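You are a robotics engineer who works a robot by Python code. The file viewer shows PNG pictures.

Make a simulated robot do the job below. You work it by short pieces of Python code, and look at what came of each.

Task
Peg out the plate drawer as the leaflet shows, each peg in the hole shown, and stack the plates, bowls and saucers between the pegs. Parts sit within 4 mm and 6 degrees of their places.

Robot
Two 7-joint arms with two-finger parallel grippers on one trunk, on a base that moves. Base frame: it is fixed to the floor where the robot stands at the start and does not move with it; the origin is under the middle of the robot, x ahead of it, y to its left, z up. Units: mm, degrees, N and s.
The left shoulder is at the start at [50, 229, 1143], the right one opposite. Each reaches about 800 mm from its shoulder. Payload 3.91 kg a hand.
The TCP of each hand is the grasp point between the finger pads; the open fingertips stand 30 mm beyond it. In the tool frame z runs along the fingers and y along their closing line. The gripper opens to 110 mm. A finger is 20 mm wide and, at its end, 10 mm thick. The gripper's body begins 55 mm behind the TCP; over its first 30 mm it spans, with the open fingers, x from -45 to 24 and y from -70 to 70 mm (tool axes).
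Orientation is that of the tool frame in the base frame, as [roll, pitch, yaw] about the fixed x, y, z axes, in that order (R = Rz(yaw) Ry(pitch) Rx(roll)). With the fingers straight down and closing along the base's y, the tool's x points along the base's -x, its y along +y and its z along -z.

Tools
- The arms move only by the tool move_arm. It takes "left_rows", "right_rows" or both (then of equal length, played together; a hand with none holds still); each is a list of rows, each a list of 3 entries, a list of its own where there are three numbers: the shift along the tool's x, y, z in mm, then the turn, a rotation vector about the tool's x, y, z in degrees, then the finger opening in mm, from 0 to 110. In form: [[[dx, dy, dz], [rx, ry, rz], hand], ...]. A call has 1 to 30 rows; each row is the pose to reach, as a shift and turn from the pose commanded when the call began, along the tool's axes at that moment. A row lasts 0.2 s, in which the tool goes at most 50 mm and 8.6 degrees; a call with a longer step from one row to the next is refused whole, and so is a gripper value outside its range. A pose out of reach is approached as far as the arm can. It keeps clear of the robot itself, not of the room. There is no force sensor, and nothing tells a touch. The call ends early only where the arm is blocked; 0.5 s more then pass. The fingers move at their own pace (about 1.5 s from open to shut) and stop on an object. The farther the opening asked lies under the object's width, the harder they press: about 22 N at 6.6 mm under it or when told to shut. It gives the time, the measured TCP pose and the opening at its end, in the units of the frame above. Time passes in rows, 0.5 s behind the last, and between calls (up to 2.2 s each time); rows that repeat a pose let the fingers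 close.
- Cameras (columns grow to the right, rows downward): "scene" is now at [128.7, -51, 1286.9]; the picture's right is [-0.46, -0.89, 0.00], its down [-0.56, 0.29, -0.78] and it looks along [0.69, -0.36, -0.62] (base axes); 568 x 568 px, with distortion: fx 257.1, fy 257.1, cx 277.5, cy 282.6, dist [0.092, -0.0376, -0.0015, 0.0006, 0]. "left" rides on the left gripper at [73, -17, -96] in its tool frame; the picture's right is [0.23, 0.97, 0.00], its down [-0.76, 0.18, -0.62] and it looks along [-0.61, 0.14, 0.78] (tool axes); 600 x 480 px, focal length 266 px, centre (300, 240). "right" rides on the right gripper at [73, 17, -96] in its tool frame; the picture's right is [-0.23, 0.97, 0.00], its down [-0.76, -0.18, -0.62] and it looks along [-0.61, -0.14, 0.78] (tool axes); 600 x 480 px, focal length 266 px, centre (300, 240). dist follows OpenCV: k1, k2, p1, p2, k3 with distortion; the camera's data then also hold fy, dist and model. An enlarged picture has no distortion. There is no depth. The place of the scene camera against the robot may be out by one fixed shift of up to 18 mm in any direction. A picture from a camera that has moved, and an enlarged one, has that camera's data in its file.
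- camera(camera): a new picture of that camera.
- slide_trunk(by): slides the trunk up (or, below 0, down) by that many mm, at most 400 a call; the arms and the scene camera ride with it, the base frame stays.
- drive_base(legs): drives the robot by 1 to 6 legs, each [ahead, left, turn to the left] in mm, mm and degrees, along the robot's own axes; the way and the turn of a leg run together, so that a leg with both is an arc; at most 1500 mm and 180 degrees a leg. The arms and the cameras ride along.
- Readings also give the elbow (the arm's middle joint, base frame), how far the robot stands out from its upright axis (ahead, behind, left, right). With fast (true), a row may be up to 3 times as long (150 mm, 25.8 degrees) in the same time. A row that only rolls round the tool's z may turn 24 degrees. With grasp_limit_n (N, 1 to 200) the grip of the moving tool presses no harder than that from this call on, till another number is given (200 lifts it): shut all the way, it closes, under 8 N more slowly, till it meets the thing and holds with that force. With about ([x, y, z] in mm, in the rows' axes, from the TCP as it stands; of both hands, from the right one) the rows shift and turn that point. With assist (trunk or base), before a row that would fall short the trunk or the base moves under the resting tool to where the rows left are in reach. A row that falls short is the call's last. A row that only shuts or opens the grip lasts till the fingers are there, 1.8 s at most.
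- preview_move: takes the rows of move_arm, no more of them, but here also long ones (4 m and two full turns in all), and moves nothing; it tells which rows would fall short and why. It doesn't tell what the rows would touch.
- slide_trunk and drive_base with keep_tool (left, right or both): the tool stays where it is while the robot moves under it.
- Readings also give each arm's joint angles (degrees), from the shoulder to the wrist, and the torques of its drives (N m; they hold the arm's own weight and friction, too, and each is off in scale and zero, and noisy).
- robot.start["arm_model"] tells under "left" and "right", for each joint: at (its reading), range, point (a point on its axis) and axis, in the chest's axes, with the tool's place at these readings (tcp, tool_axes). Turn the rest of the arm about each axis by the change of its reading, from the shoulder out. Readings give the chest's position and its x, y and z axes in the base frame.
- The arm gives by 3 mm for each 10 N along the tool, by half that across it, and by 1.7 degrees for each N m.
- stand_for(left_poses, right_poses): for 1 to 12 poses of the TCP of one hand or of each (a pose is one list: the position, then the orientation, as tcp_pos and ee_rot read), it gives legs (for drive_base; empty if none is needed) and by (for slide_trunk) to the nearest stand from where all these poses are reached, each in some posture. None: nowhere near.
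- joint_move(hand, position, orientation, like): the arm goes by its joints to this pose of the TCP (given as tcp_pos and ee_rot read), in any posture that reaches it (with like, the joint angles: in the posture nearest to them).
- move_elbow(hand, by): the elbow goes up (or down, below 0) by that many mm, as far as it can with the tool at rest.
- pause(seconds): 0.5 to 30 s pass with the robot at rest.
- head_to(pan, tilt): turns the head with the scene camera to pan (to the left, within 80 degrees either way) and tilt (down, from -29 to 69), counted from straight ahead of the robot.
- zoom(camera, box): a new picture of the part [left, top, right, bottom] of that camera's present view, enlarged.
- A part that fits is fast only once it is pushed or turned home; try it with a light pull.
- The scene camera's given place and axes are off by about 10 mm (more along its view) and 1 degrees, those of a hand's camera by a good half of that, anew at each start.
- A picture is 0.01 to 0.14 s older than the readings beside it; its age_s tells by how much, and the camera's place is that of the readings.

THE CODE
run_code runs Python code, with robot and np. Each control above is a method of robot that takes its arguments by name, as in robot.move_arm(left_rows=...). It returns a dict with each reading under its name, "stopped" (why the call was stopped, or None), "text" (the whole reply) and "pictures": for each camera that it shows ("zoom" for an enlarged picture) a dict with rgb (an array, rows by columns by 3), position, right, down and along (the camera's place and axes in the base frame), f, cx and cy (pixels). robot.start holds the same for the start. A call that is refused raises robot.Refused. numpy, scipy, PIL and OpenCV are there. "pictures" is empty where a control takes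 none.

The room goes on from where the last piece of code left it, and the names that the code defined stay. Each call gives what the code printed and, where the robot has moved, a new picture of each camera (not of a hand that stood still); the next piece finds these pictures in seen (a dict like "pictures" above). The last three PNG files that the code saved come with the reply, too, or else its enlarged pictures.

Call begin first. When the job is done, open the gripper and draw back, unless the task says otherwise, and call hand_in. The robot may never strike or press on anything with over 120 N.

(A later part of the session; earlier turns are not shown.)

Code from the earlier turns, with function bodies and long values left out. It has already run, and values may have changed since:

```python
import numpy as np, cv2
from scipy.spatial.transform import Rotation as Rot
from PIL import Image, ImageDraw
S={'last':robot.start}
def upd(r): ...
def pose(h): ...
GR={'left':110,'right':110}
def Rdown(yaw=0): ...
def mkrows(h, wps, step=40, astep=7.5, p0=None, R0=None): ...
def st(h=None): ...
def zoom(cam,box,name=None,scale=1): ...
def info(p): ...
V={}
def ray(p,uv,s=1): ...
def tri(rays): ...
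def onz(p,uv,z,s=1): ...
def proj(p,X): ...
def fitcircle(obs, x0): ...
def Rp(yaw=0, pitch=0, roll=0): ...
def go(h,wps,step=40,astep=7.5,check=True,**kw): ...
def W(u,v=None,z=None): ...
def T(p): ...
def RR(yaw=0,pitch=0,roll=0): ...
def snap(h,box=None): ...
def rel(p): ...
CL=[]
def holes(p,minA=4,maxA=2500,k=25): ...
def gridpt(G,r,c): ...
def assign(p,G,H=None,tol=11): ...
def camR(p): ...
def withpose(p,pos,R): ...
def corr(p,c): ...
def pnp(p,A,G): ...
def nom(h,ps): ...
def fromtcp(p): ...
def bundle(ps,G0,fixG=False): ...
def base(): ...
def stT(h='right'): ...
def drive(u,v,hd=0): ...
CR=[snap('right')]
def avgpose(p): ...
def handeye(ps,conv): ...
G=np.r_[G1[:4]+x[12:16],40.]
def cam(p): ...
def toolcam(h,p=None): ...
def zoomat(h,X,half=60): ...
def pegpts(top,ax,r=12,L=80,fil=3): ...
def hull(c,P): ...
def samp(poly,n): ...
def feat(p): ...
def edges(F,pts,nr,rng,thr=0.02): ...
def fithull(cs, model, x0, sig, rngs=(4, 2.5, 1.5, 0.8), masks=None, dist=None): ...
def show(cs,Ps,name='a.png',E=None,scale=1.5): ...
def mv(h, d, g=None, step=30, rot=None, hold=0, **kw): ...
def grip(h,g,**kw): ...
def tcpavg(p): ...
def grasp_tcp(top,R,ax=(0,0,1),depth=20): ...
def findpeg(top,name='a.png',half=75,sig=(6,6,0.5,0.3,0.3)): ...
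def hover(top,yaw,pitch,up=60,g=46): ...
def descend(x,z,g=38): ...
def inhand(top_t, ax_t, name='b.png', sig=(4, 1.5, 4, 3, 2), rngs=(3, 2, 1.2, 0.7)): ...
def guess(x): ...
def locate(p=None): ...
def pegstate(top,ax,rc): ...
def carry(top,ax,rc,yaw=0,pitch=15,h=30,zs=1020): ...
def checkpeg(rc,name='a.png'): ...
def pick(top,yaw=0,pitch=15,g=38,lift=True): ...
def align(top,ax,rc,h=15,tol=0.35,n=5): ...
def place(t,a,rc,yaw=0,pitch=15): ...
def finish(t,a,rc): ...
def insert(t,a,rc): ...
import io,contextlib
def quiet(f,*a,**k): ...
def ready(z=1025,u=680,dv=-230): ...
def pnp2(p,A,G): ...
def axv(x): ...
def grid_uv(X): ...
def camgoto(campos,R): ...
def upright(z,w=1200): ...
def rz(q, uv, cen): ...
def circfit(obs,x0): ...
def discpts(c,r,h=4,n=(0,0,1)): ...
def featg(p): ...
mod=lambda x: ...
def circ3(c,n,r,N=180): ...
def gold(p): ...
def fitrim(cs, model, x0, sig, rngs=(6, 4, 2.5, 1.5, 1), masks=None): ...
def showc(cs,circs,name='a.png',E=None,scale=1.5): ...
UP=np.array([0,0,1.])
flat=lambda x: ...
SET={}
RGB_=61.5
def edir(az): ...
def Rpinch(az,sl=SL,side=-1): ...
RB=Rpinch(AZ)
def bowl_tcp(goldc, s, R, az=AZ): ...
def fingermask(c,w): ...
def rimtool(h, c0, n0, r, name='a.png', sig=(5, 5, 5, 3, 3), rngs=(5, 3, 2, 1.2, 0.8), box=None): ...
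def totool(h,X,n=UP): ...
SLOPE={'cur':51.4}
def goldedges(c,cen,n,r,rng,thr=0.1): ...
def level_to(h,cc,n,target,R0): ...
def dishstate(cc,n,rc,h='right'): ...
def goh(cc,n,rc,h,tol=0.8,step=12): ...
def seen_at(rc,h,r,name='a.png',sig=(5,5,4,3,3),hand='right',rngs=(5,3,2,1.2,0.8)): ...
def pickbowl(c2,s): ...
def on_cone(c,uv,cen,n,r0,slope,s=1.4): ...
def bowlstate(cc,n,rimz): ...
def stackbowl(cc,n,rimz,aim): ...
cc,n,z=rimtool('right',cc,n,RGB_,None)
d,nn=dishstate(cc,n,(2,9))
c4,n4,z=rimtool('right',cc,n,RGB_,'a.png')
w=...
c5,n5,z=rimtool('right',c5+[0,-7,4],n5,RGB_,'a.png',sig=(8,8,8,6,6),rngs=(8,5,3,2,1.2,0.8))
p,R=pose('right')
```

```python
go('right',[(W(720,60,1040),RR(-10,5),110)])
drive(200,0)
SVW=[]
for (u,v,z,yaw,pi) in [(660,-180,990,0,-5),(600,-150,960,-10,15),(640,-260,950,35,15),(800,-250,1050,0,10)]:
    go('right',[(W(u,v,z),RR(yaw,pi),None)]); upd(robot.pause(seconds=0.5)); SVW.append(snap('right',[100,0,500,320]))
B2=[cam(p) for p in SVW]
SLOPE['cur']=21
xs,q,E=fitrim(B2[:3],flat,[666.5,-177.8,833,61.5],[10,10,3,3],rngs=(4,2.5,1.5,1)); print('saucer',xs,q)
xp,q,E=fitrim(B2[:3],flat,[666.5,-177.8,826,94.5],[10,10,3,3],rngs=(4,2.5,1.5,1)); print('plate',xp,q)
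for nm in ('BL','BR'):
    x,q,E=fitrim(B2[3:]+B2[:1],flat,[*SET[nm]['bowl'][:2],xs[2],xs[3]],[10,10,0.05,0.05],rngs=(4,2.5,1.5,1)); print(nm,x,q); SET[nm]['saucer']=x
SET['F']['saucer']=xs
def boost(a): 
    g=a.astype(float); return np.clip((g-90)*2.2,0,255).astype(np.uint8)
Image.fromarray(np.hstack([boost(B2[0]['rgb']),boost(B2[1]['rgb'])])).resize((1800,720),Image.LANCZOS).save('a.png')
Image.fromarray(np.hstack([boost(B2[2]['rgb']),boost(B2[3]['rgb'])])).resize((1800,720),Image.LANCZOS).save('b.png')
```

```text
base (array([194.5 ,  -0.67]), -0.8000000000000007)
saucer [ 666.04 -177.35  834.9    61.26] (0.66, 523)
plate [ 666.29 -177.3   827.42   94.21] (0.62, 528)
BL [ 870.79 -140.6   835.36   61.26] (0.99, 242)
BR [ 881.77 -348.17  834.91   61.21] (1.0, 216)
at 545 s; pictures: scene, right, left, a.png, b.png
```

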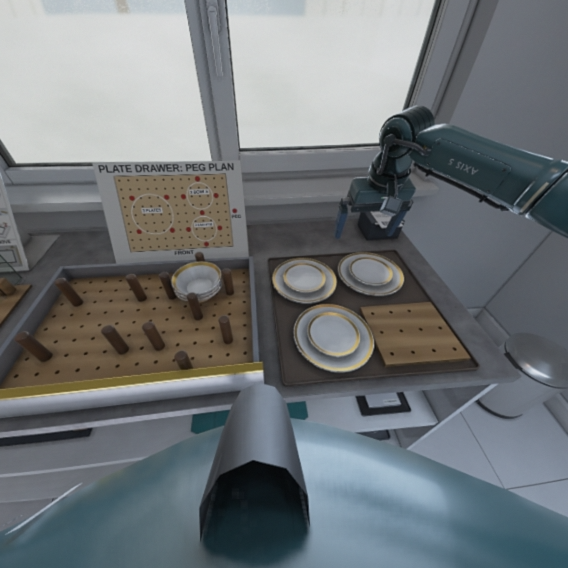

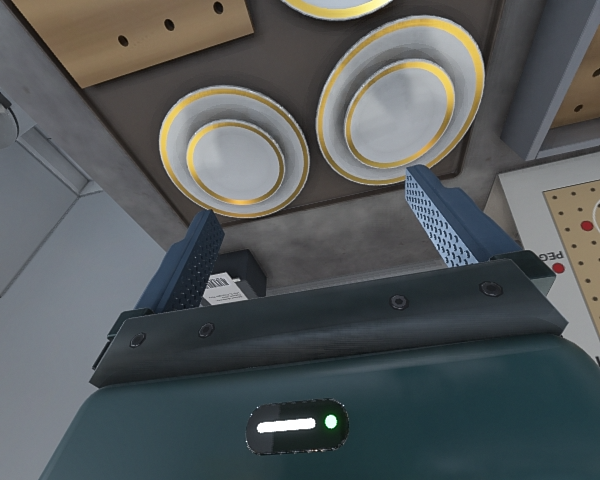

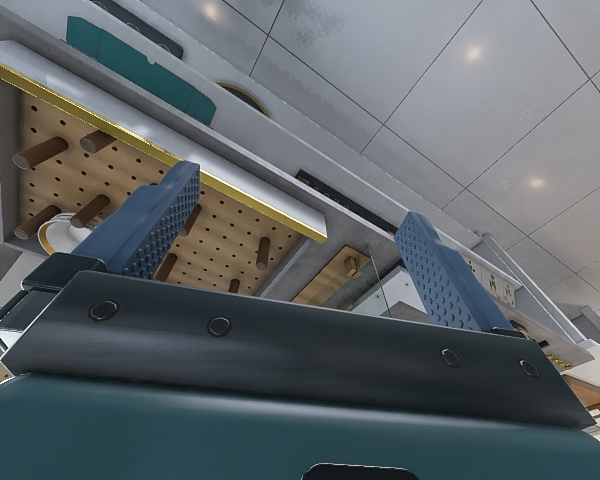

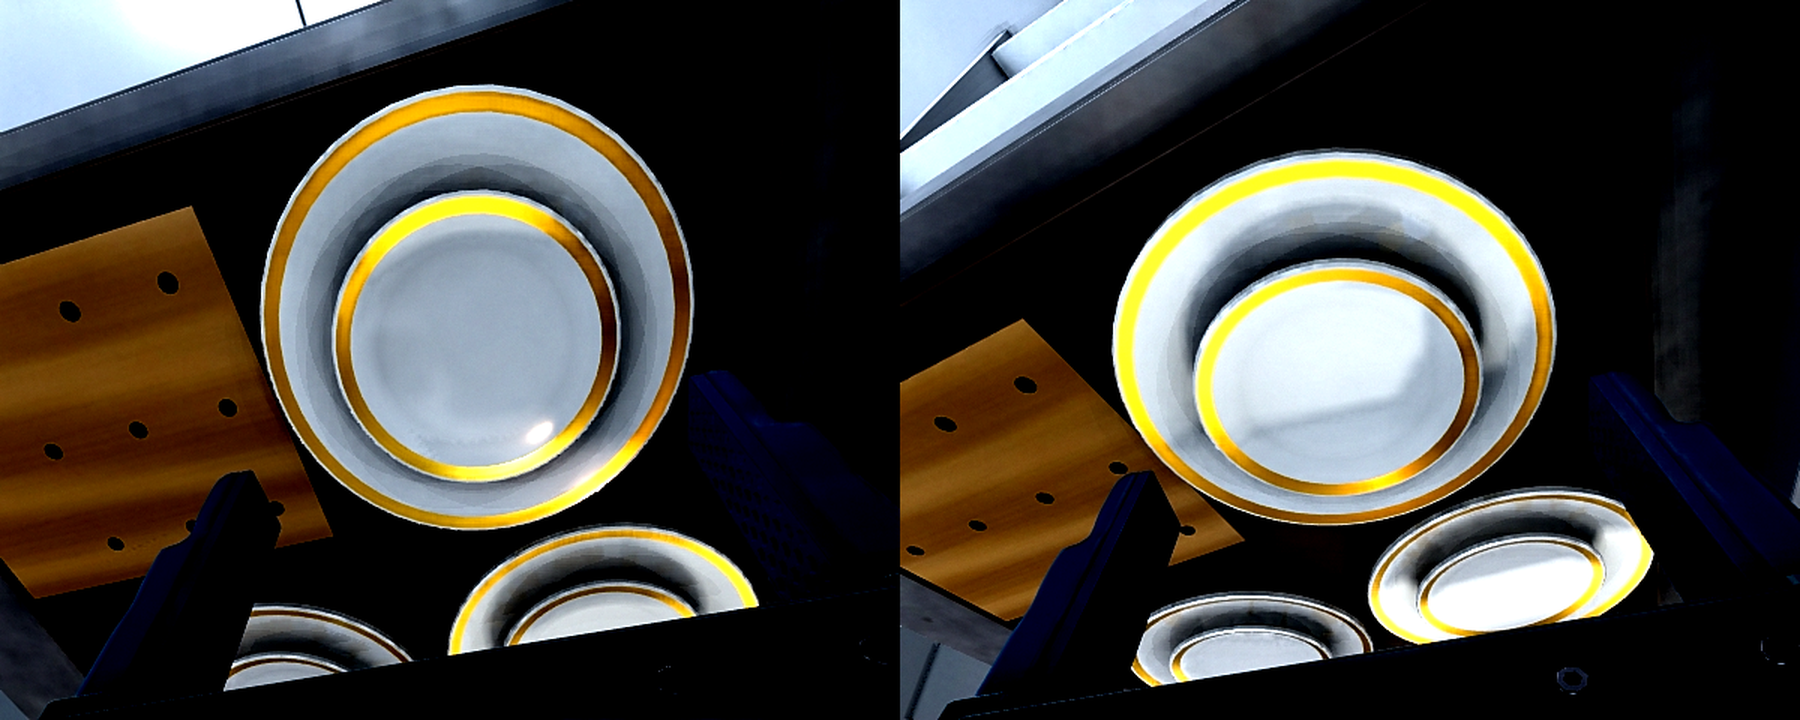

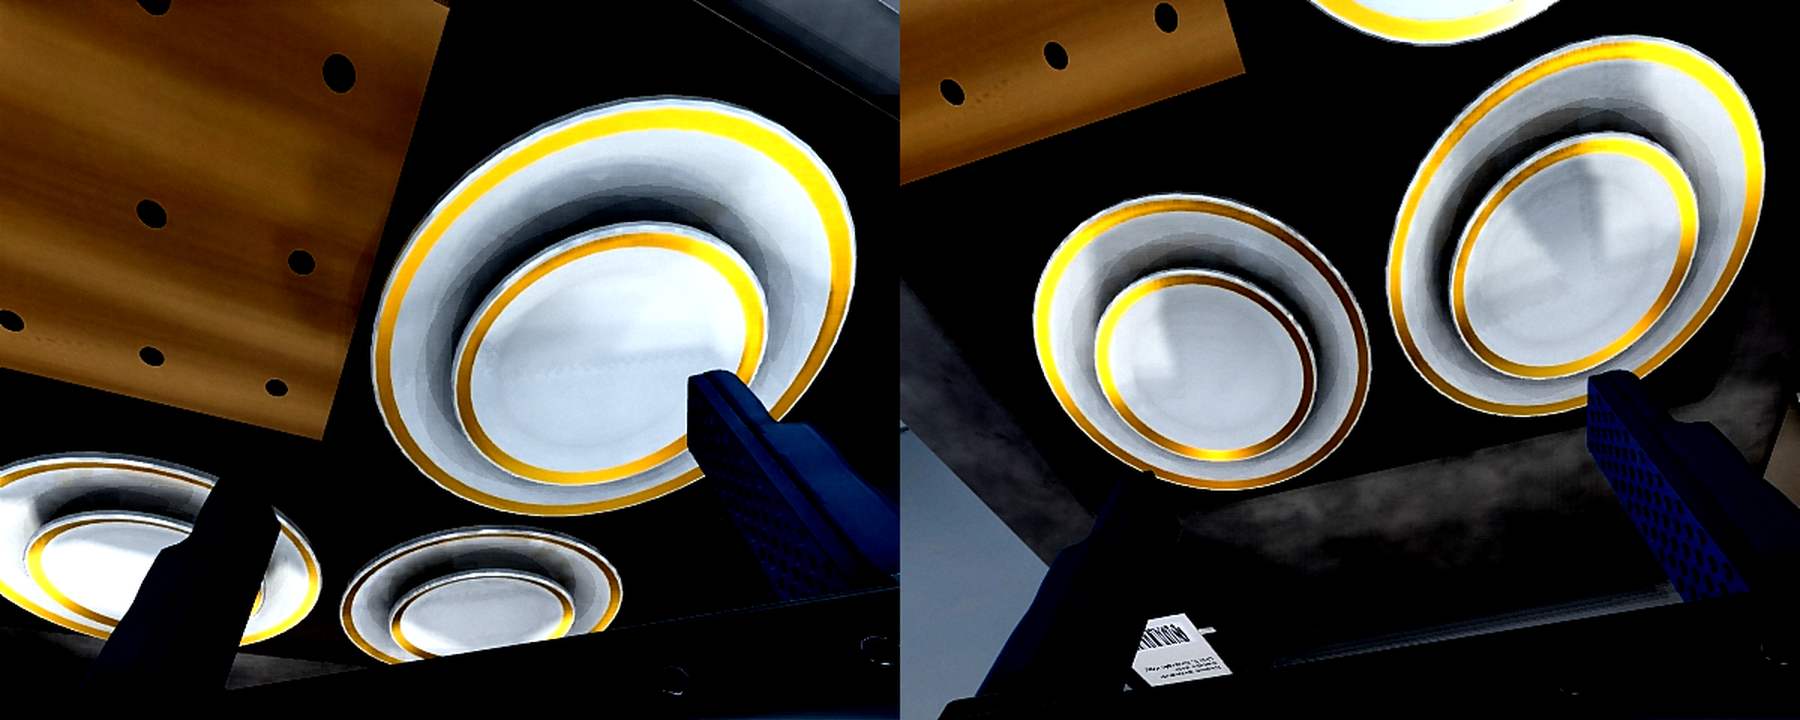

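```python
def Rside(az,gam=6,out=1):
    e=edir(az); g=np.radians(gam); z=-np.cos(g)*UP-np.sin(g)*e; x=out*(np.cos(g)*e-np.sin(g)*UP)
    return Rot.from_matrix(np.stack([x,np.cross(z,x),z],1))
go('right',[(W(600,-250,1150),RR(0,0),30)])
drive(195,-177); stT(); stT('left')
CMD={}
def jm(h,p,R,like=None):
    kw={} if like is None else {'like':like}
    r=upd(robot.joint_move(hand=h,position=[float(a) for a in p],orientation=[float(a) for a in R.as_euler('xyz',degrees=True)],**kw))
    if r['stopped']: print('STOPPED',r['stopped'])
    CMD[h]=(np.array(p,float),R); stT(h); return r
try:
    r=jm('right',W(580,-420,1130),Rside(-90),like=[75,60,-75,110,80,-90,-35]); print(r['text'][:200])
except robot.Refused as e: print('refused',e)
```

```text
base (array([ 195.56, -171.26]), -0.9000000000000021)
right T [ 602.07 -422.07 1146.5 ] zax [ 0. -0. -1.] yax [-0.  1. -0.] w 30.5 q [88.3, 56.4, -71.1, 112.9, -84.2, 106.5, -123.7] base (array([ 195.56, -171.26]), -0.9000000000000021) chest z 1247.7 None
left T [ 377.91  209.6  1192.5 ] zax [ 0.    0.01 -1.  ] yax [-0.34  0.94  0.01] w 110.2 q [94.3, 112.6, -56.2, 141.4, -60.2, 114.0, -124.7] base (array([ 195.56, -171.26]), -0.9000000000000021) chest z 1247.7 None
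right T [ 580.05 -420.69 1131.3 ] zax [ 0.    0.11 -0.99] yax [-1.  0. -0.] w 30.5 q [79.1, 61.5, -63.7, 118.4, 97.0, -102.0, -33.6] base (array([ 195.53, -171.48]), -0.9000000000000021) chest z 1252.7 None
time: 554.2
left_tcp_pos: [423.2, 87.2, 1192.5]
left_ee_rot: [179.6, 0.2, -177.5]
left_grip_width: 110.2
left_joint angles: [96.0, 112.7, -58.4, 141.8, -61.0, 114.1, -124.7]
left_joint torques: [0.81,
at 554 s; pictures: scene, right, left
```

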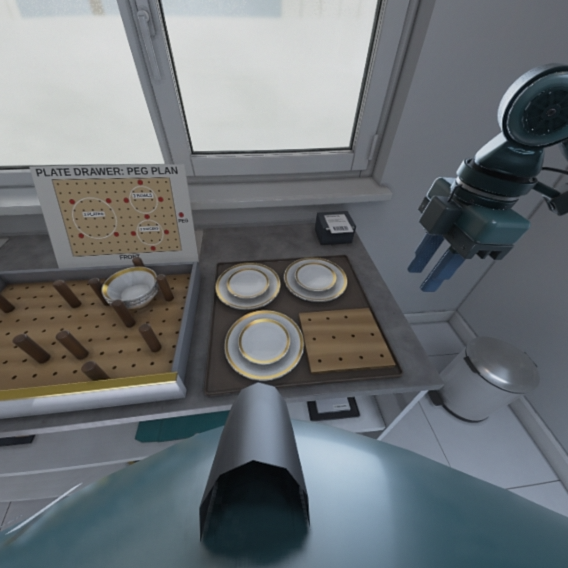

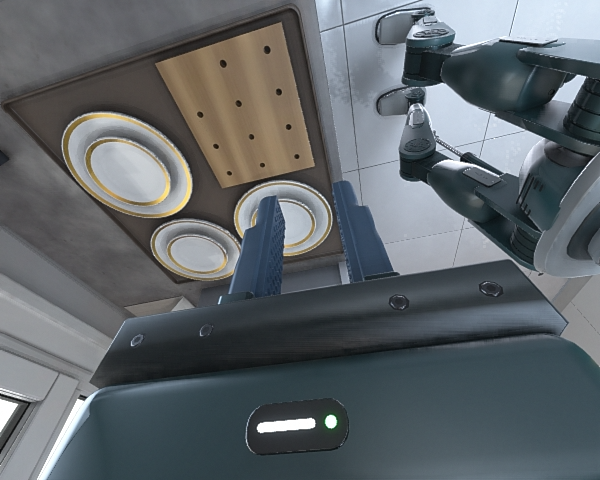

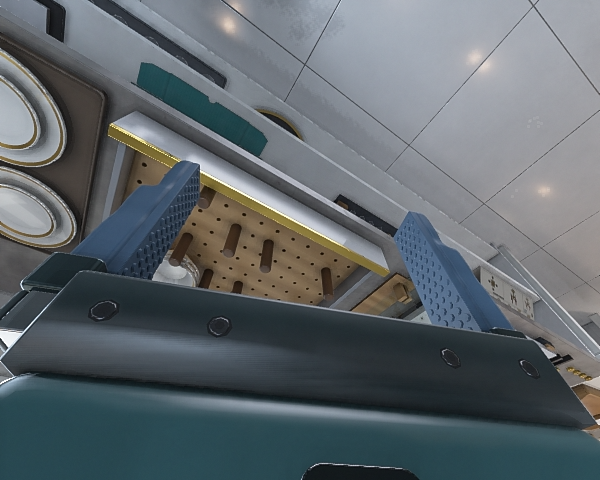

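```python
go('left',[(W(560,70,1160),RR(0,0),30)])
jm('left',W(580,70,1130),Rside(90),like=[79,61,-64,118,97,-102,-33])
HS=('left','right')
def send2(paths,g=None,check=True,hold=0):
    # paths: {hand:[(p,R),...]} absolute commanded poses, equal length
    kw={}
    for h,P in paths.items():
        p0,R0=CMD[h]; gg=GR[h] if g is None else g
        rows=[[R0.inv().apply(p-p0).tolist(),(R0.inv()*R).as_rotvec(degrees=True).tolist(),float(gg)] for p,R in P]
        kw[h+'_rows']=rows+[rows[-1]]*hold
    if check:
        t=robot.preview_move(**kw)['text']
        if 'every row is in reach' not in t: print('PREVIEW',t); raise RuntimeError('reach')
        if check=='only': print('preview ok'); return
    r=upd(robot.move_arm(**kw))
    for h,P in paths.items():
        CMD[h]=P[-1]
        if g is not None: GR[h]=g
    if r['stopped']: print('STOPPED',r['stopped']); raise RuntimeError('stopped')
    return r
def ease(n): 
    t=np.arange(1,n+1)/n
    return t if n<4 else 0.5*t+0.25*(1-np.cos(np.pi*t))
def goto2(tg,step=30,astep=6,**kw):
    n=1
    for h,(p,R) in tg.items():
        n=max(n,int(np.ceil(np.linalg.norm(p-CMD[h][0])/step)),int(np.ceil(np.degrees((CMD[h][1].inv()*R).magnitude())/astep)))
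    P={h:[(CMD[h][0]+(p-CMD[h][0])*t,CMD[h][1]*Rot.from_rotvec((CMD[h][1].inv()*R).as_rotvec()*t)) for t in ease(n)] for h,(p,R) in tg.items()}
    return send2(P,**kw)
def rigid2(d,yaw=0,step=15,astep=3,pivot=None,rv=None,**kw):
    c=(CMD['left'][0]+CMD['right'][0])/2 if pivot is None else pivot; d=W(d); rv=np.array([0,0,yaw],float) if rv is None else W(rv)
    n=max(1,int(np.ceil(np.linalg.norm(d)/step)),int(np.ceil(np.linalg.norm(rv)/astep))); P={h:[] for h in HS}
    for t in ease(n):
        Q=Rot.from_rotvec(rv*t,degrees=True)
        for h in HS: P[h].append((c+d*t+Q.apply(CMD[h][0]-c),Q*CMD[h][1]))
    return send2(P,**kw)
def holdpose(cen,az,Rr,w,gap,eng,gam=6,out=1):
    # cen: rim's lower-corner centre (base frame); eng: fingertip below that corner; gap: radial clearance
    R=Rside(az,gam,out); rad=np.sqrt(Rr**2-(w/2)**2)+gap
    return cen+edir(az)*rad-R.apply([-10*out,0,30-eng]),R
def st2():
    r=S['last']; pm={h:pose(h)[0] for h in HS}; e=CMD['left'][0]-CMD['right'][0]; e/=np.linalg.norm(e)
    for h in HS: print(h,'T',T(pm[h]),'dev',T(pm[h]-CMD[h][0]),'rot dev',T((pose(h)[1]*CMD[h][1].inv()).as_rotvec(degrees=True)),'w',r[h+'_grip_width'],'q',r[h+'_joint angles'],'tq',r[h+'_joint torques'])
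    print('spring %.1f'%(((pm['left']-CMD['left'][0])-(pm['right']-CMD['right'][0]))@e),'base',base(),'chest',r['chest position'][2])
cS=W(666.2,-177.4,831.0)
tg={h:holdpose(cS+[0,0,130],az,64,30,-4,4.5) for h,az in (('left',90),('right',-90))}
goto2(tg,hold=2); st2()
rigid2([0,0,0],yaw=45,check='only')
```

```text
left T [ 579.7    69.64 1130.3 ] zax [ 0.   -0.1  -0.99] yax [ 1.   -0.01  0.  ] w 29.8 q [78.8, 61.9, -62.5, 119.8, 97.4, -102.7, -31.3] base (array([ 195.53, -171.48]), -0.9000000000000021) chest z 1247.9 None
left T [ 665.5  -107.51  985.  ] dev [-0.7  -0.94 -0.32] rot dev [-0.   -0.1  -0.29] w 29.8 q [69.4, 26.4, -75.9, 93.2, 74.4, -89.9, -25.6] tq [14.88, 0.43, 6.42, 2.75, 0.02, -0.02, 0.0]
right T [ 665.48 -248.88  985.7 ] dev [-0.72 -0.66  0.38] rot dev [0.2  0.1  0.01] w 30.5 q [71.4, 27.0, -78.2, 93.1, 76.5, -88.3, -27.0] tq [13.06, 1.39, 4.95, 2.18, -0.02, 0.31, 0.02]
spring -0.3 base (array([ 195.53, -171.48]), -0.9000000000000021) chest 1248.0
preview ok
at 565 s; pictures: scene, right, left
```

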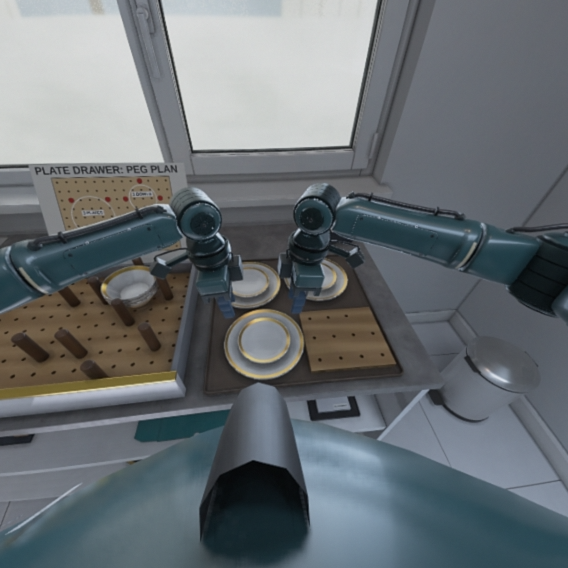

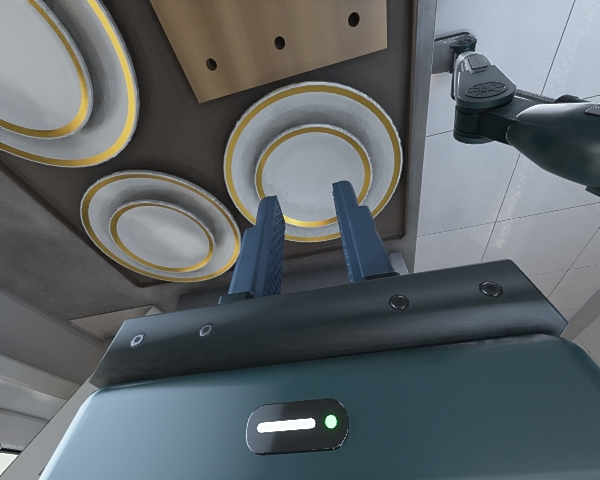

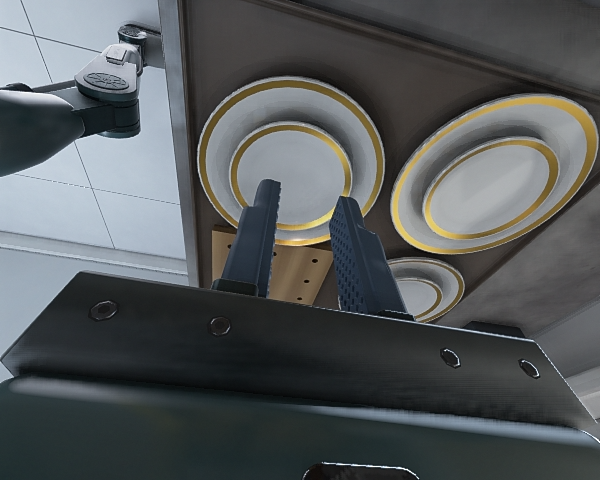

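```python
def drive2(u,v):
    b0=list(S['last']['robot x, y, heading']); b,h=base(); d=Rot.from_euler('z',-h,degrees=True).apply([u-b[0],v-b[1],0])
    r=upd(robot.drive_base(legs=[[float(d[0]),float(d[1]),0]])); st_=r['stopped']
    r=upd(robot.pause(seconds=0.5)); b1=r['robot x, y, heading']; Q=Rot.from_euler('z',b1[2]-b0[2],degrees=True)
    for hh in CMD: CMD[hh]=(Q.apply(CMD[hh][0]-[b0[0],b0[1],0])+[b1[0],b1[1],0],Q*CMD[hh][1])
    if st_: print('STOPPED',st_); raise RuntimeError('stopped')
rigid2([0,0,0],yaw=45); st2()
drive2(195,165); st2()
mid=lambda:(CMD['left'][0]+CMD['right'][0])/2
d=T(gridpt(G,6,9)-mid()); rigid2([d[0],d[1],-40]); st2()
for h in HS:
    p=snap(h); pos,R,m,e,k=locate(p); print(h,'pnp',round(e,2),k,'vs cmd',T(pos-CMD[h][0]),T((R*CMD[h][1].inv()).as_rotvec(degrees=True)))
    (CL if h=='left' else CR).append(p)
```

```text
left T [ 615.82 -126.54  985.9 ] dev [-0.3   0.78  0.58] rot dev [ 0.07 -0.07 -0.09] w 29.8 q [64.8, 25.5, -74.5, 106.0, 65.9, -94.6, 30.8] tq [14.01, -0.59, 5.98, 2.7, 0.03, -0.08, -0.06]
right T [ 716.42 -228.52  986.4 ] dev [ 0.14 -1.04  1.08] rot dev [ 0.07 -0.21 -0.12] w 30.5 q [75.8, 16.4, -81.0, 71.9, 81.4, -89.3, -81.4] tq [14.21, 0.71, 4.64, 1.97, 0.07, 0.1, -0.02]
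spring 1.6 base (array([ 195.53, -171.48]), -0.9000000000000021) chest 1248.2
left T [613.88 209.36 985.6 ] dev [-0.91  0.75  0.28] rot dev [-0.   -0.14 -0.39] w 29.8 q [64.8, 25.4, -74.5, 105.9, 65.9, -94.5, 30.7] tq [14.04, -0.75, 5.98, 2.72, -0.02, -0.1, 0.0]
right T [715.13 109.99 986.4 ] dev [-0.17  1.2   1.08] rot dev [-0.   -0.42 -0.23] w 30.5 q [75.8, 16.4, -81.0, 71.9, 81.4, -89.3, -81.4] tq [14.62, 0.7, 4.71, 1.7, 0.1, 0.14, 0.02]
spring 0.2 base (array([194.36, 162.98]), -0.7000000000000028) chest 1249.7
left T [625.81 209.43 946.4 ] dev [ 1.25 -0.72  1.08] rot dev [ 0.14  0.   -0.39] w 29.8 q [61.7, 25.0, -76.7, 101.4, 62.2, -90.0, 27.6] tq [13.37, 0.23, 5.96, 3.33, -0.11, 0.01, -0.07]
right T [726.11 112.07 945.4 ] dev [1.04 1.73 0.08] rot dev [ 0.   -0.42 -0.13] w 30.5 q [72.6, 13.7, -82.1, 65.3, 79.0, -85.5, -85.3] tq [14.55, 0.52, 4.3, 1.97, 0.06, 0.15, 0.01]
spring -1.9 base (array([194.33, 163.07]), -0.7000000000000028) chest 1248.0
left pnp 0.09 33 vs cmd [ 0.37 -0.24  0.91] [-0.    0.   -0.41]
right pnp 0.1 36 vs cmd [ 1.02 -0.06 -0.11] [-0.02 -0.25 -0.  ]
at 573 s; pictures: scene, right, left
```

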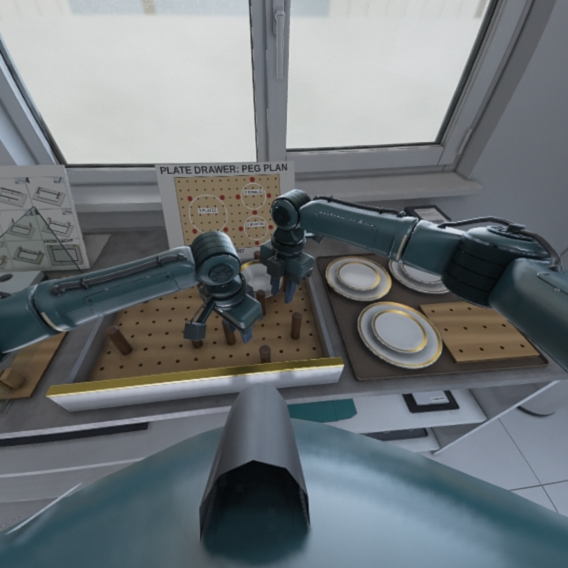

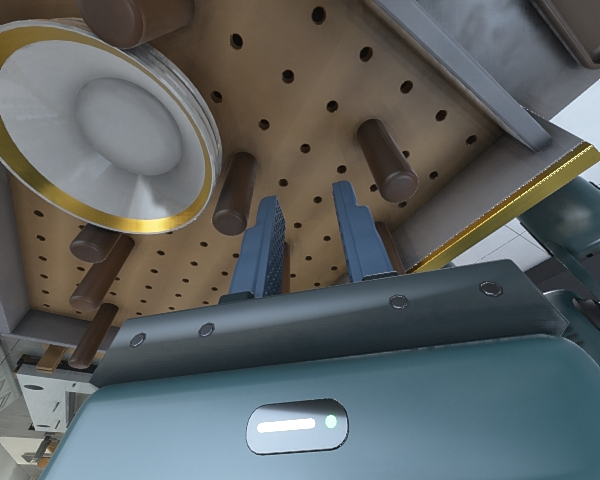

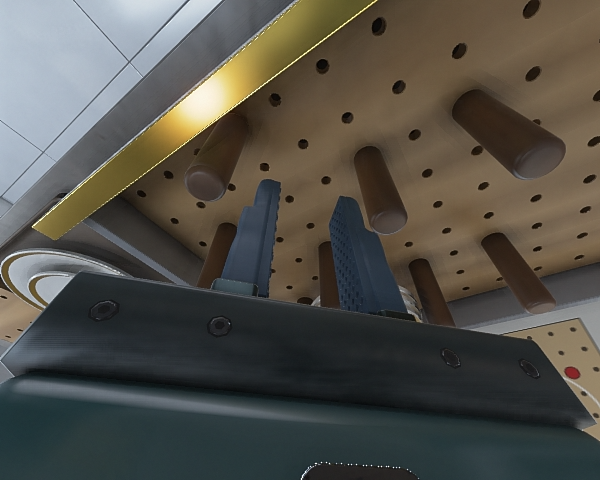

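```python
rigid2([0,0,40]); rigid2([-9,0,0],yaw=-45)
drive2(195,330)
upd(robot.head_to(pan=25,tilt=40)); GL=[snap('scene',[130,150,370,390])]
drive2(195,-177)
upd(robot.head_to(pan=45,tilt=25)); GL.append(snap('scene',[170,200,370,400]))
Image.fromarray(np.hstack([g['rgb'] for g in GL])).resize((1704,852),Image.LANCZOS).save('a.png'); st2()
upd(robot.head_to(pan=0,tilt=45))
```

```text
left T [ 660.73 -110.68  985.9 ] dev [-2.41 -7.42  0.58] rot dev [-0.1  0.  -0.6] w 29.8 q [68.6, 26.5, -75.2, 93.1, 73.7, -90.2, -25.9] tq [15.08, -0.17, 6.01, 2.36, 0.05, -0.14, -0.02]
right T [ 659.73 -253.62  984.9 ] dev [-3.9  -8.7  -0.42] rot dev [-0.   -0.2  -0.52] w 30.5 q [70.4, 26.7, -77.6, 92.7, 75.2, -88.6, -27.4] tq [12.82, 0.74, 5.17, 1.73, 0.01, 0.2, -0.01]
spring 1.3 base (array([ 191.93, -171.03]), -0.8000000000000007) chest 1251.7
at 590 s; pictures: scene, right, left, a.png
```

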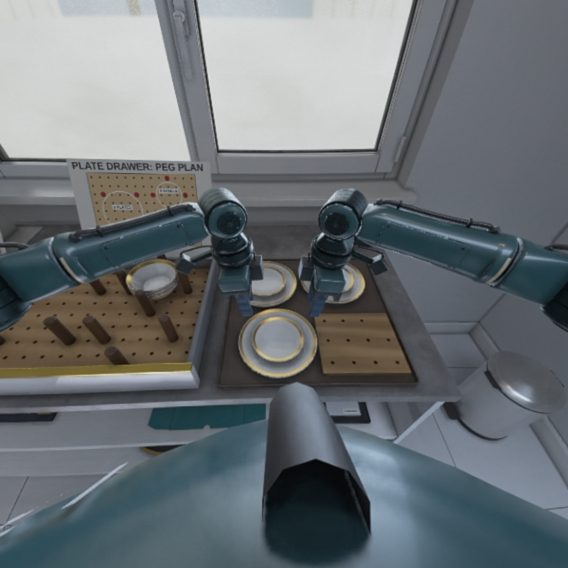

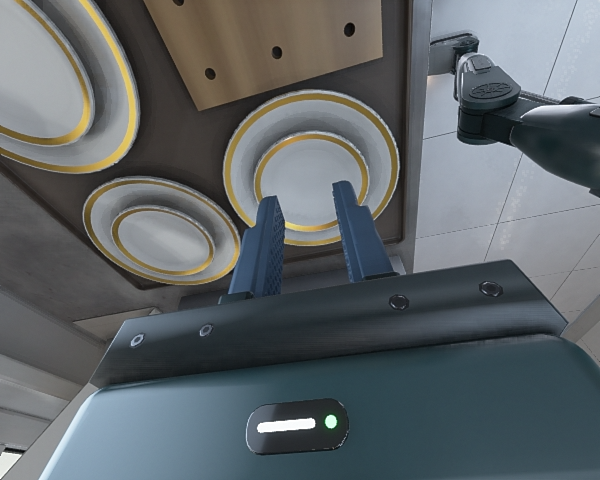

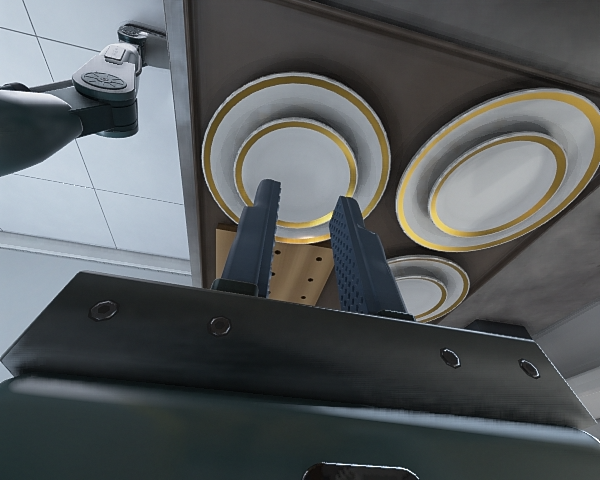

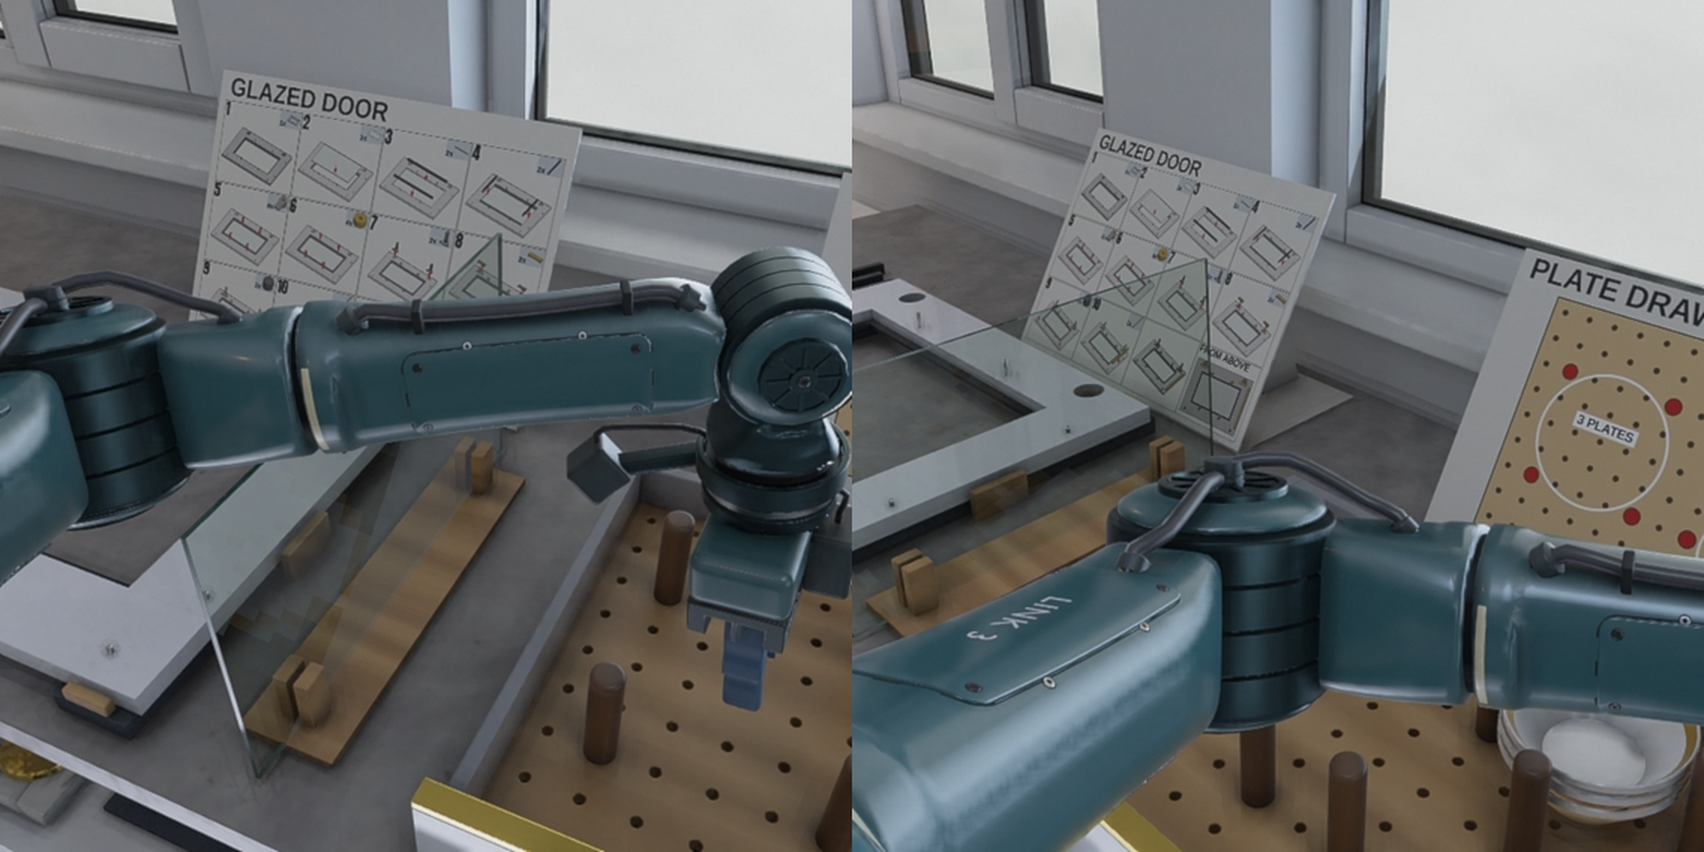

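```python
def resync():
    pm={h:pose(h) for h in HS}
    yaw=np.mean([(pm[h][1]*CMD[h][1].inv()).as_rotvec()[2] for h in HS]); Q=Rot.from_rotvec([0,0,yaw])
    c0=(CMD['left'][0]+CMD['right'][0])/2; c1=(pm['left'][0]+pm['right'][0])/2; c1[2]=c0[2]
    for h in HS: CMD[h]=(c1+Q.apply(CMD[h][0]-c0),Q*CMD[h][1])
_d2=drive2
def drive2(u,v): _d2(u,v); resync()
resync(); st2()
X,e=tri([ray(GL[0],(500,233),1.5),ray(GL[1],(1207-852,258),1.5),ray(V['d0'],(201,83),2),ray(V['d1'],(139,51),2)]); print('top far',T(X),e)
print('top near',T(onz(GL[0],(182,538),X[2],1.5)))
print('base strip',[T(onz(GL[0],uv,806,1.5)) for uv in [(330,765),(524,480),(245,715)]])
print('bottom near',[T(onz(GL[0],(258,778),zz,1.5)) for zz in (810,830,850)])
print('check drawer corner',T(onz(GL[0],(424,778),880,1.5)),'expected',T(gridpt(G,4+179/40,6-280/40)))
print(S['last']['left_elbow'],T(S['last']['left_elbow']))
```

```text
left T [ 660.73 -110.68  985.9 ] dev [0.04 0.69 0.58] rot dev [-0.1   0.   -0.04] w 29.8 q [68.6, 26.5, -75.2, 93.1, 73.7, -90.2, -25.9] tq [15.12, -0.02, 6.15, 2.63, 0.08, -0.1, -0.03]
right T [ 659.76 -253.71  984.9 ] dev [-0.04 -0.69 -0.42] rot dev [-0.   -0.2   0.04] w 30.5 q [70.4, 26.7, -77.6, 92.7, 75.2, -88.6, -27.4] tq [12.67, 0.57, 5.0, 1.84, 0.06, 0.2, 0.0]
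spring 1.4 base (array([ 191.93, -171.03]), -0.8000000000000007) chest 1251.7
top far [ 971.73  685.17 1046.63] [3.0, 4.0, 2.4, 3.8]
top near [ 574.34  687.94 1046.63]
base strip [array([607.09, 654.33, 806.  ]), array([946.34, 654.67, 806.  ]), array([616.78, 735.25, 806.  ])]
bottom near [array([576. , 692.6, 810. ]), array([567.39, 681.83, 830.  ]), array([558.77, 671.07, 850.  ])]
check drawer corner [587.49 562.05 880.  ] expected [570.61 558.91 819.87]
[545.2, 9.4, 1152.3] [ 517.44  172.01 1152.3 ]
at 590 s; pictures: none, as the robot has not moved
```

```python
DISH={'saucer':dict(R=64.,rg=61.26,dz=3.4),'plate':dict(R=97.,rg=94.25,dz=4.2)}
def fingerlines(c,w):
    out=[]
    for sy in (-1,1):
        y=sy*w/2; out.append(proj(c,np.array([[10,y,0],[10,y,30],[-10,y,30],[-10,y,0],[-10,y,30],[10,y,30],[10,y+sy*10,30]],float)))
    return out
def both_rim(kind,cg,name='a.png',sig=(5,5,3,0.2,0.2),rngs=(4,2.5,1.5,1,0.8),n=UP):
    # cg: expected centre of gold circle (base frame). returns tool-frame results
    D=DISH[kind]; out={}; ims=[]
    for h in HS:
        b=io.StringIO()
        with contextlib.redirect_stdout(b): cc,nn,z=rimtool(h,*totool(h,cg,n),D['rg'],'t_.png',sig=sig,rngs=rngs)
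        w=S['last'][h+'_grip_width']; c=toolcam(h,z); im=Image.open('t_.png').copy(); d=ImageDraw.Draw(im)
        for L in fingerlines(c,w): d.line([tuple(a) for a in (L+0.5)*1.4-0.5],fill='yellow')
        ims.append(np.array(im))
        low=cc-nn*D['dz']; gaps=[];engs=[]
        for sy in (-1,1):
            a=np.array([-10,sy*w/2,30.]); t=((low-a)@nn)/nn[2]; X=a+[0,0,t]; engs.append(-t); gaps.append(np.linalg.norm(X-low)-D['R'])
        p,R=tcpavg(z); out[h]=dict(c=cc,n=nn,gap=np.array(gaps),eng=np.array(engs),world=p+R.apply(cc),nw=R.apply(nn),z=z)
        print(h,'gap',out[h]['gap'],'eng',out[h]['eng'],'side %.1f'%cc[1],'world',T(out[h]['world']),'tilt',np.degrees(T(R.apply(nn))[:2]),b.getvalue().split('] (')[1].split(')')[0])
    import os; os.remove('t_.png')
    if name: Image.fromarray(np.hstack(ims)).save(name)
    return out
AZS={'left':90,'right':-90}
cg=W(666.2,-177.4,834.8)
goto2({h:holdpose(cg-[0,0,3.4]+[0,0,40],AZS[h],64,30,5,4.5) for h in HS},step=20,hold=1)
goto2({h:holdpose(cg-[0,0,3.4]+[0,0,10],AZS[h],64,30,5,4.5) for h in HS},step=10,hold=1); st2()
o=both_rim('saucer',cg)
```

```text
left T [667.56 -96.7  865.4 ] dev [ 1.36  0.88 -0.32] rot dev [ 0.1 -0.   0. ] w 29.8 q [58.2, 25.2, -79.6, 82.6, 65.4, -77.6, -32.8] tq [14.54, 0.49, 5.52, 3.34, 0.02, -0.02, 0.03]
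right T [ 665.92 -257.65  866.8 ] dev [-0.28 -0.42  1.08] rot dev [-0.2  -0.1   0.29] w 30.5 q [60.2, 23.4, -82.2, 81.0, 67.0, -76.5, -34.5] tq [12.73, 1.0, 4.78, 2.8, 0.0, 0.26, -0.05]
spring 1.3 base (array([ 191.93, -171.03]), -0.8000000000000007) chest 1251.8
left gap [4.92 5.55] eng [-6.01 -6.  ] side -1.5 world [ 665.74 -177.6   834.74] tilt [-0.    0.02] 1.0, 33
right gap [3.29 3.24] eng [-6.05 -6.  ] side 0.1 world [ 665.06 -179.19  835.03] tilt [ 0.03 -0.01] 1.0, 28
at 592 s; pictures: scene, right, left, a.png
```

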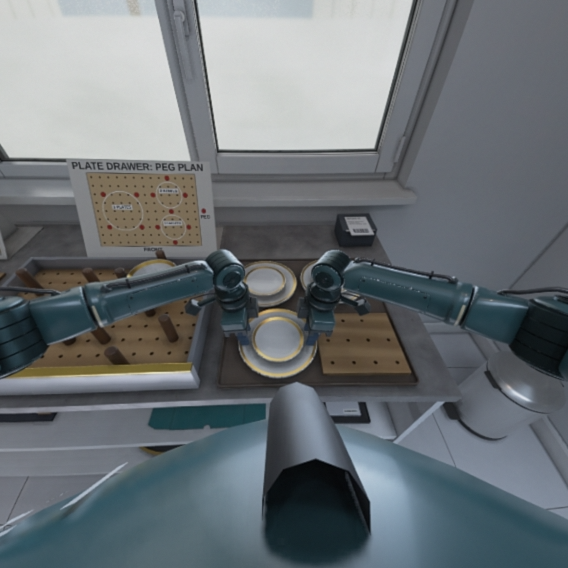

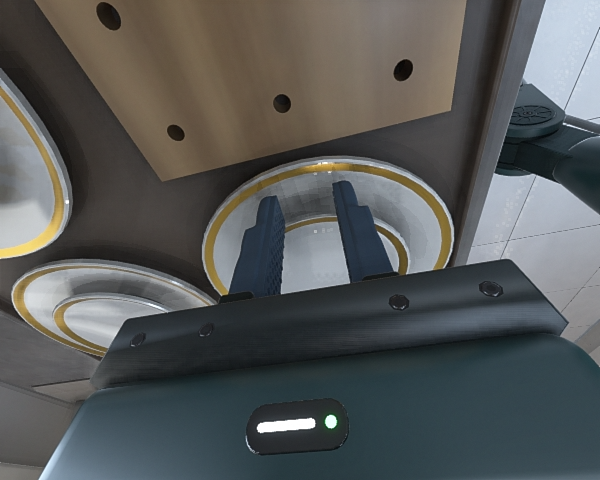

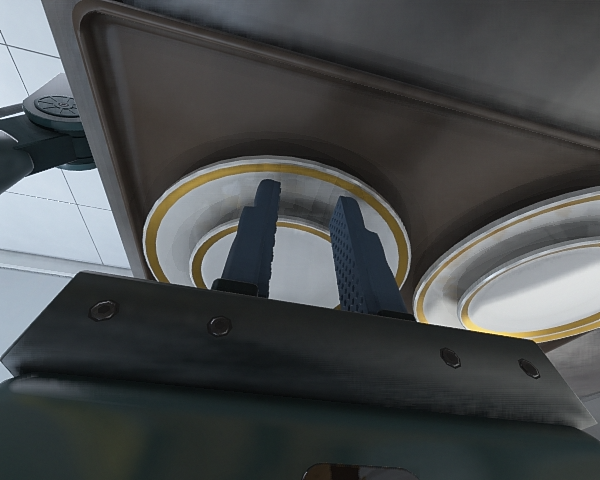

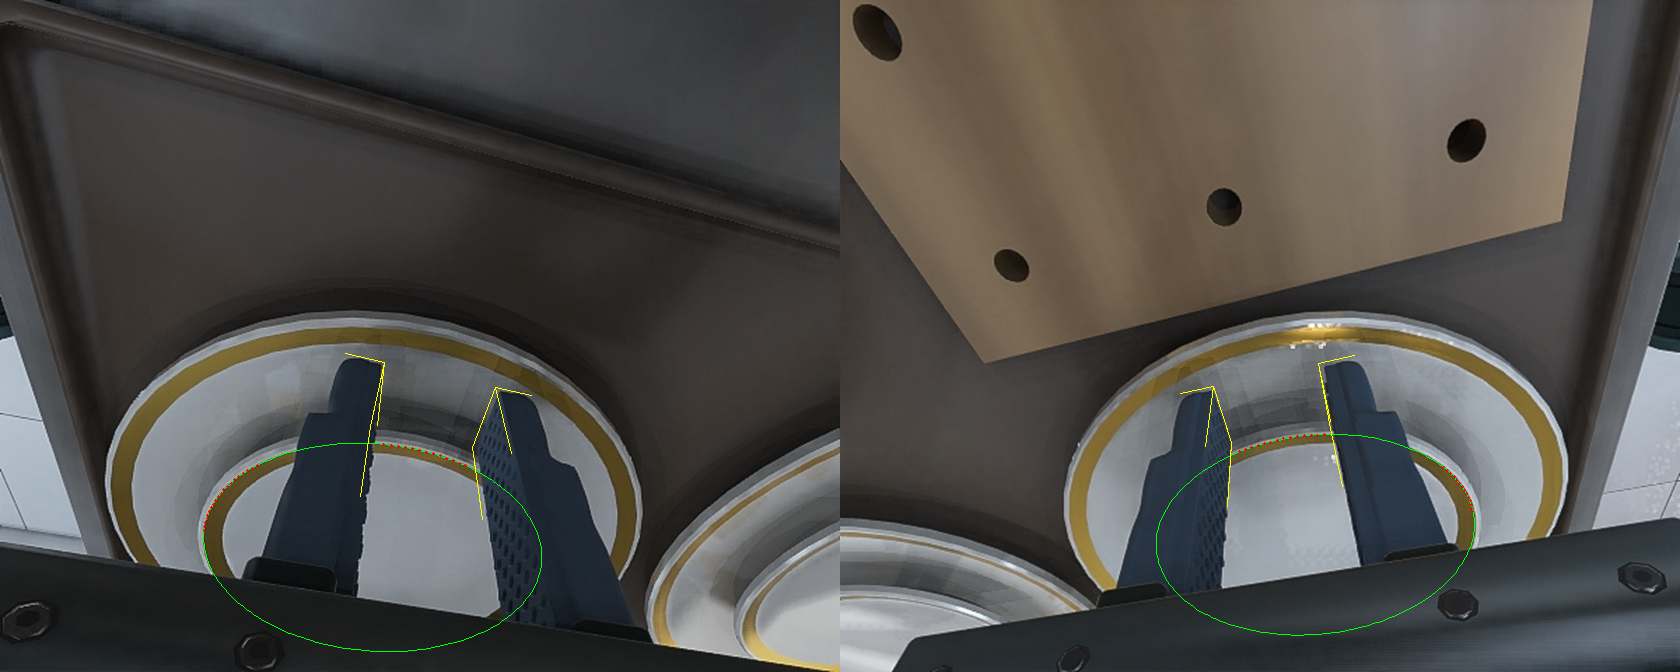

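```python
cg=W(665.8,-178.0,834.8)
goto2({h:holdpose(cg-[0,0,3.4],AZS[h],64,30,4,4.8) for h in HS},step=4,hold=1); st2()
o=both_rim('saucer',cg,None)
for gap in (0,-2,-4):
    goto2({h:holdpose(cg-[0,0,3.4],AZS[h],64,30,gap,4.8) for h in HS},step=1.5,hold=1); print('--- gap',gap); st2()
    o=both_rim('saucer',cg)
```

```text
left T [668.45 -98.51 855.1 ] dev [ 2.65  0.69 -0.32] rot dev [-0.   0.   0.1] w 29.8 q [57.4, 24.3, -80.0, 81.0, 64.7, -76.5, -33.1] tq [14.94, 0.39, 5.25, 3.28, 0.07, -0.07, -0.02]
right T [ 667.43 -256.45  856.  ] dev [1.63 0.35 0.58] rot dev [-0.2  -0.2   0.18] w 30.5 q [59.3, 22.8, -82.5, 79.5, 66.4, -75.4, -35.1] tq [12.41, 0.54, 4.47, 2.79, 0.02, 0.25, -0.05]
spring 0.3 base (array([ 191.93, -171.03]), -0.8000000000000007) chest 1251.8
left gap [2.52 3.11] eng [4.74 4.73] side -1.3 world [ 666.51 -176.32  834.27] tilt [ 0.05 -0.01] 1.0, 27
right gap [3.75 3.38] eng [4.41 4.52] side 0.8 world [ 665.53 -178.62  835.35] tilt [ 0.08 -0.08] 1.0, 21
--- gap 0
left T [ 667.38 -103.14  855.6 ] dev [1.58 0.06 0.18] rot dev [-0.   0.   0.1] w 29.8 q [57.5, 23.8, -80.0, 80.8, 64.6, -76.7, -32.8] tq [15.41, -0.35, 5.46, 3.04, 0.01, -0.15, 0.02]
right T [ 667.24 -253.15  854.7 ] dev [ 1.44 -0.36 -0.72] rot dev [-0.2  -0.2   0.18] w 30.5 q [59.4, 22.3, -82.5, 79.2, 66.3, -75.5, -34.8] tq [12.83, 0.28, 4.46, 2.63, 0.03, 0.17, 0.03]
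spring 0.4 base (array([ 191.93, -171.03]), -0.8000000000000007) chest 1251.7
left gap [-0.77 -0.18] eng [3.67 3.67] side -1.3 world [ 666.46 -177.4   833.62] tilt [0.02 0.01] 1.0, 31
right gap [-0.01 -0.32] eng [4.81 4.91] side 0.7 world [ 665.81 -179.68  833.72] tilt [ 0.05 -0.02] 1.0, 23
--- gap -2
left T [ 667.48 -104.79  855.9 ] dev [1.68 0.41 0.48] rot dev [0.1 0.  0.1] w 30.2 q [57.5, 23.4, -80.0, 80.6, 64.5, -76.8, -32.7] tq [15.14, -1.66, 5.58, 3.96, 0.31, 0.32, -0.04]
right T [ 666.46 -252.35  854.7 ] dev [ 0.66 -1.55 -0.72] rot dev [-0.1 -0.   0.1] w 30.7 q [59.3, 22.0, -82.5, 78.9, 66.2, -75.5, -34.8] tq [12.67, -0.95, 4.59, 3.39, 0.26, 0.57, 0.06]
spring 2.0 base (array([ 191.93, -171.03]), -0.8000000000000007) chest 1251.7
left gap [-1.71 -1.22] eng [3.96 3.96] side -1.0 world [ 665.81 -177.74  835.01] tilt [0.01 0.01] 1.0, 30
right gap [-1.56 -1.82] eng [5.67 5.67] side 0.5 world [ 665.79 -179.93  834.83] tilt [-0.03  0.03] 1.0, 25
--- gap -4
left T [ 667.54 -104.98  855.9 ] dev [1.74 2.22 0.48] rot dev [0.4 0.  0. ] w 30.2 q [57.6, 23.3, -80.1, 80.5, 64.5, -77.0, -32.7] tq [15.32, -3.15, 6.05, 4.41, 0.58, 0.78, 0.05]
right T [ 666.63 -251.88  856.1 ] dev [ 0.83 -3.08  0.68] rot dev [-0.5  -0.1   0.19] w 30.6 q [59.4, 21.8, -82.6, 78.8, 66.0, -75.8, -34.6] tq [13.16, -2.36, 5.0, 4.55, 0.56, 1.31, 0.05]
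spring 5.3 base (array([ 191.93, -171.03]), -0.8000000000000007) chest 1251.7
left gap [-2.07 -1.7 ] eng [4.27 4.27] side -0.8 world [ 667.25 -177.54  834.77] tilt [0.02 0.  ] 1.0, 30
right gap [-1.09 -1.56] eng [5.06 5.12] side 1.0 world [ 665.35 -179.61  835.74] tilt [0.   0.03] 1.0, 24
at 596 s; pictures: scene, right, left, a.png
```

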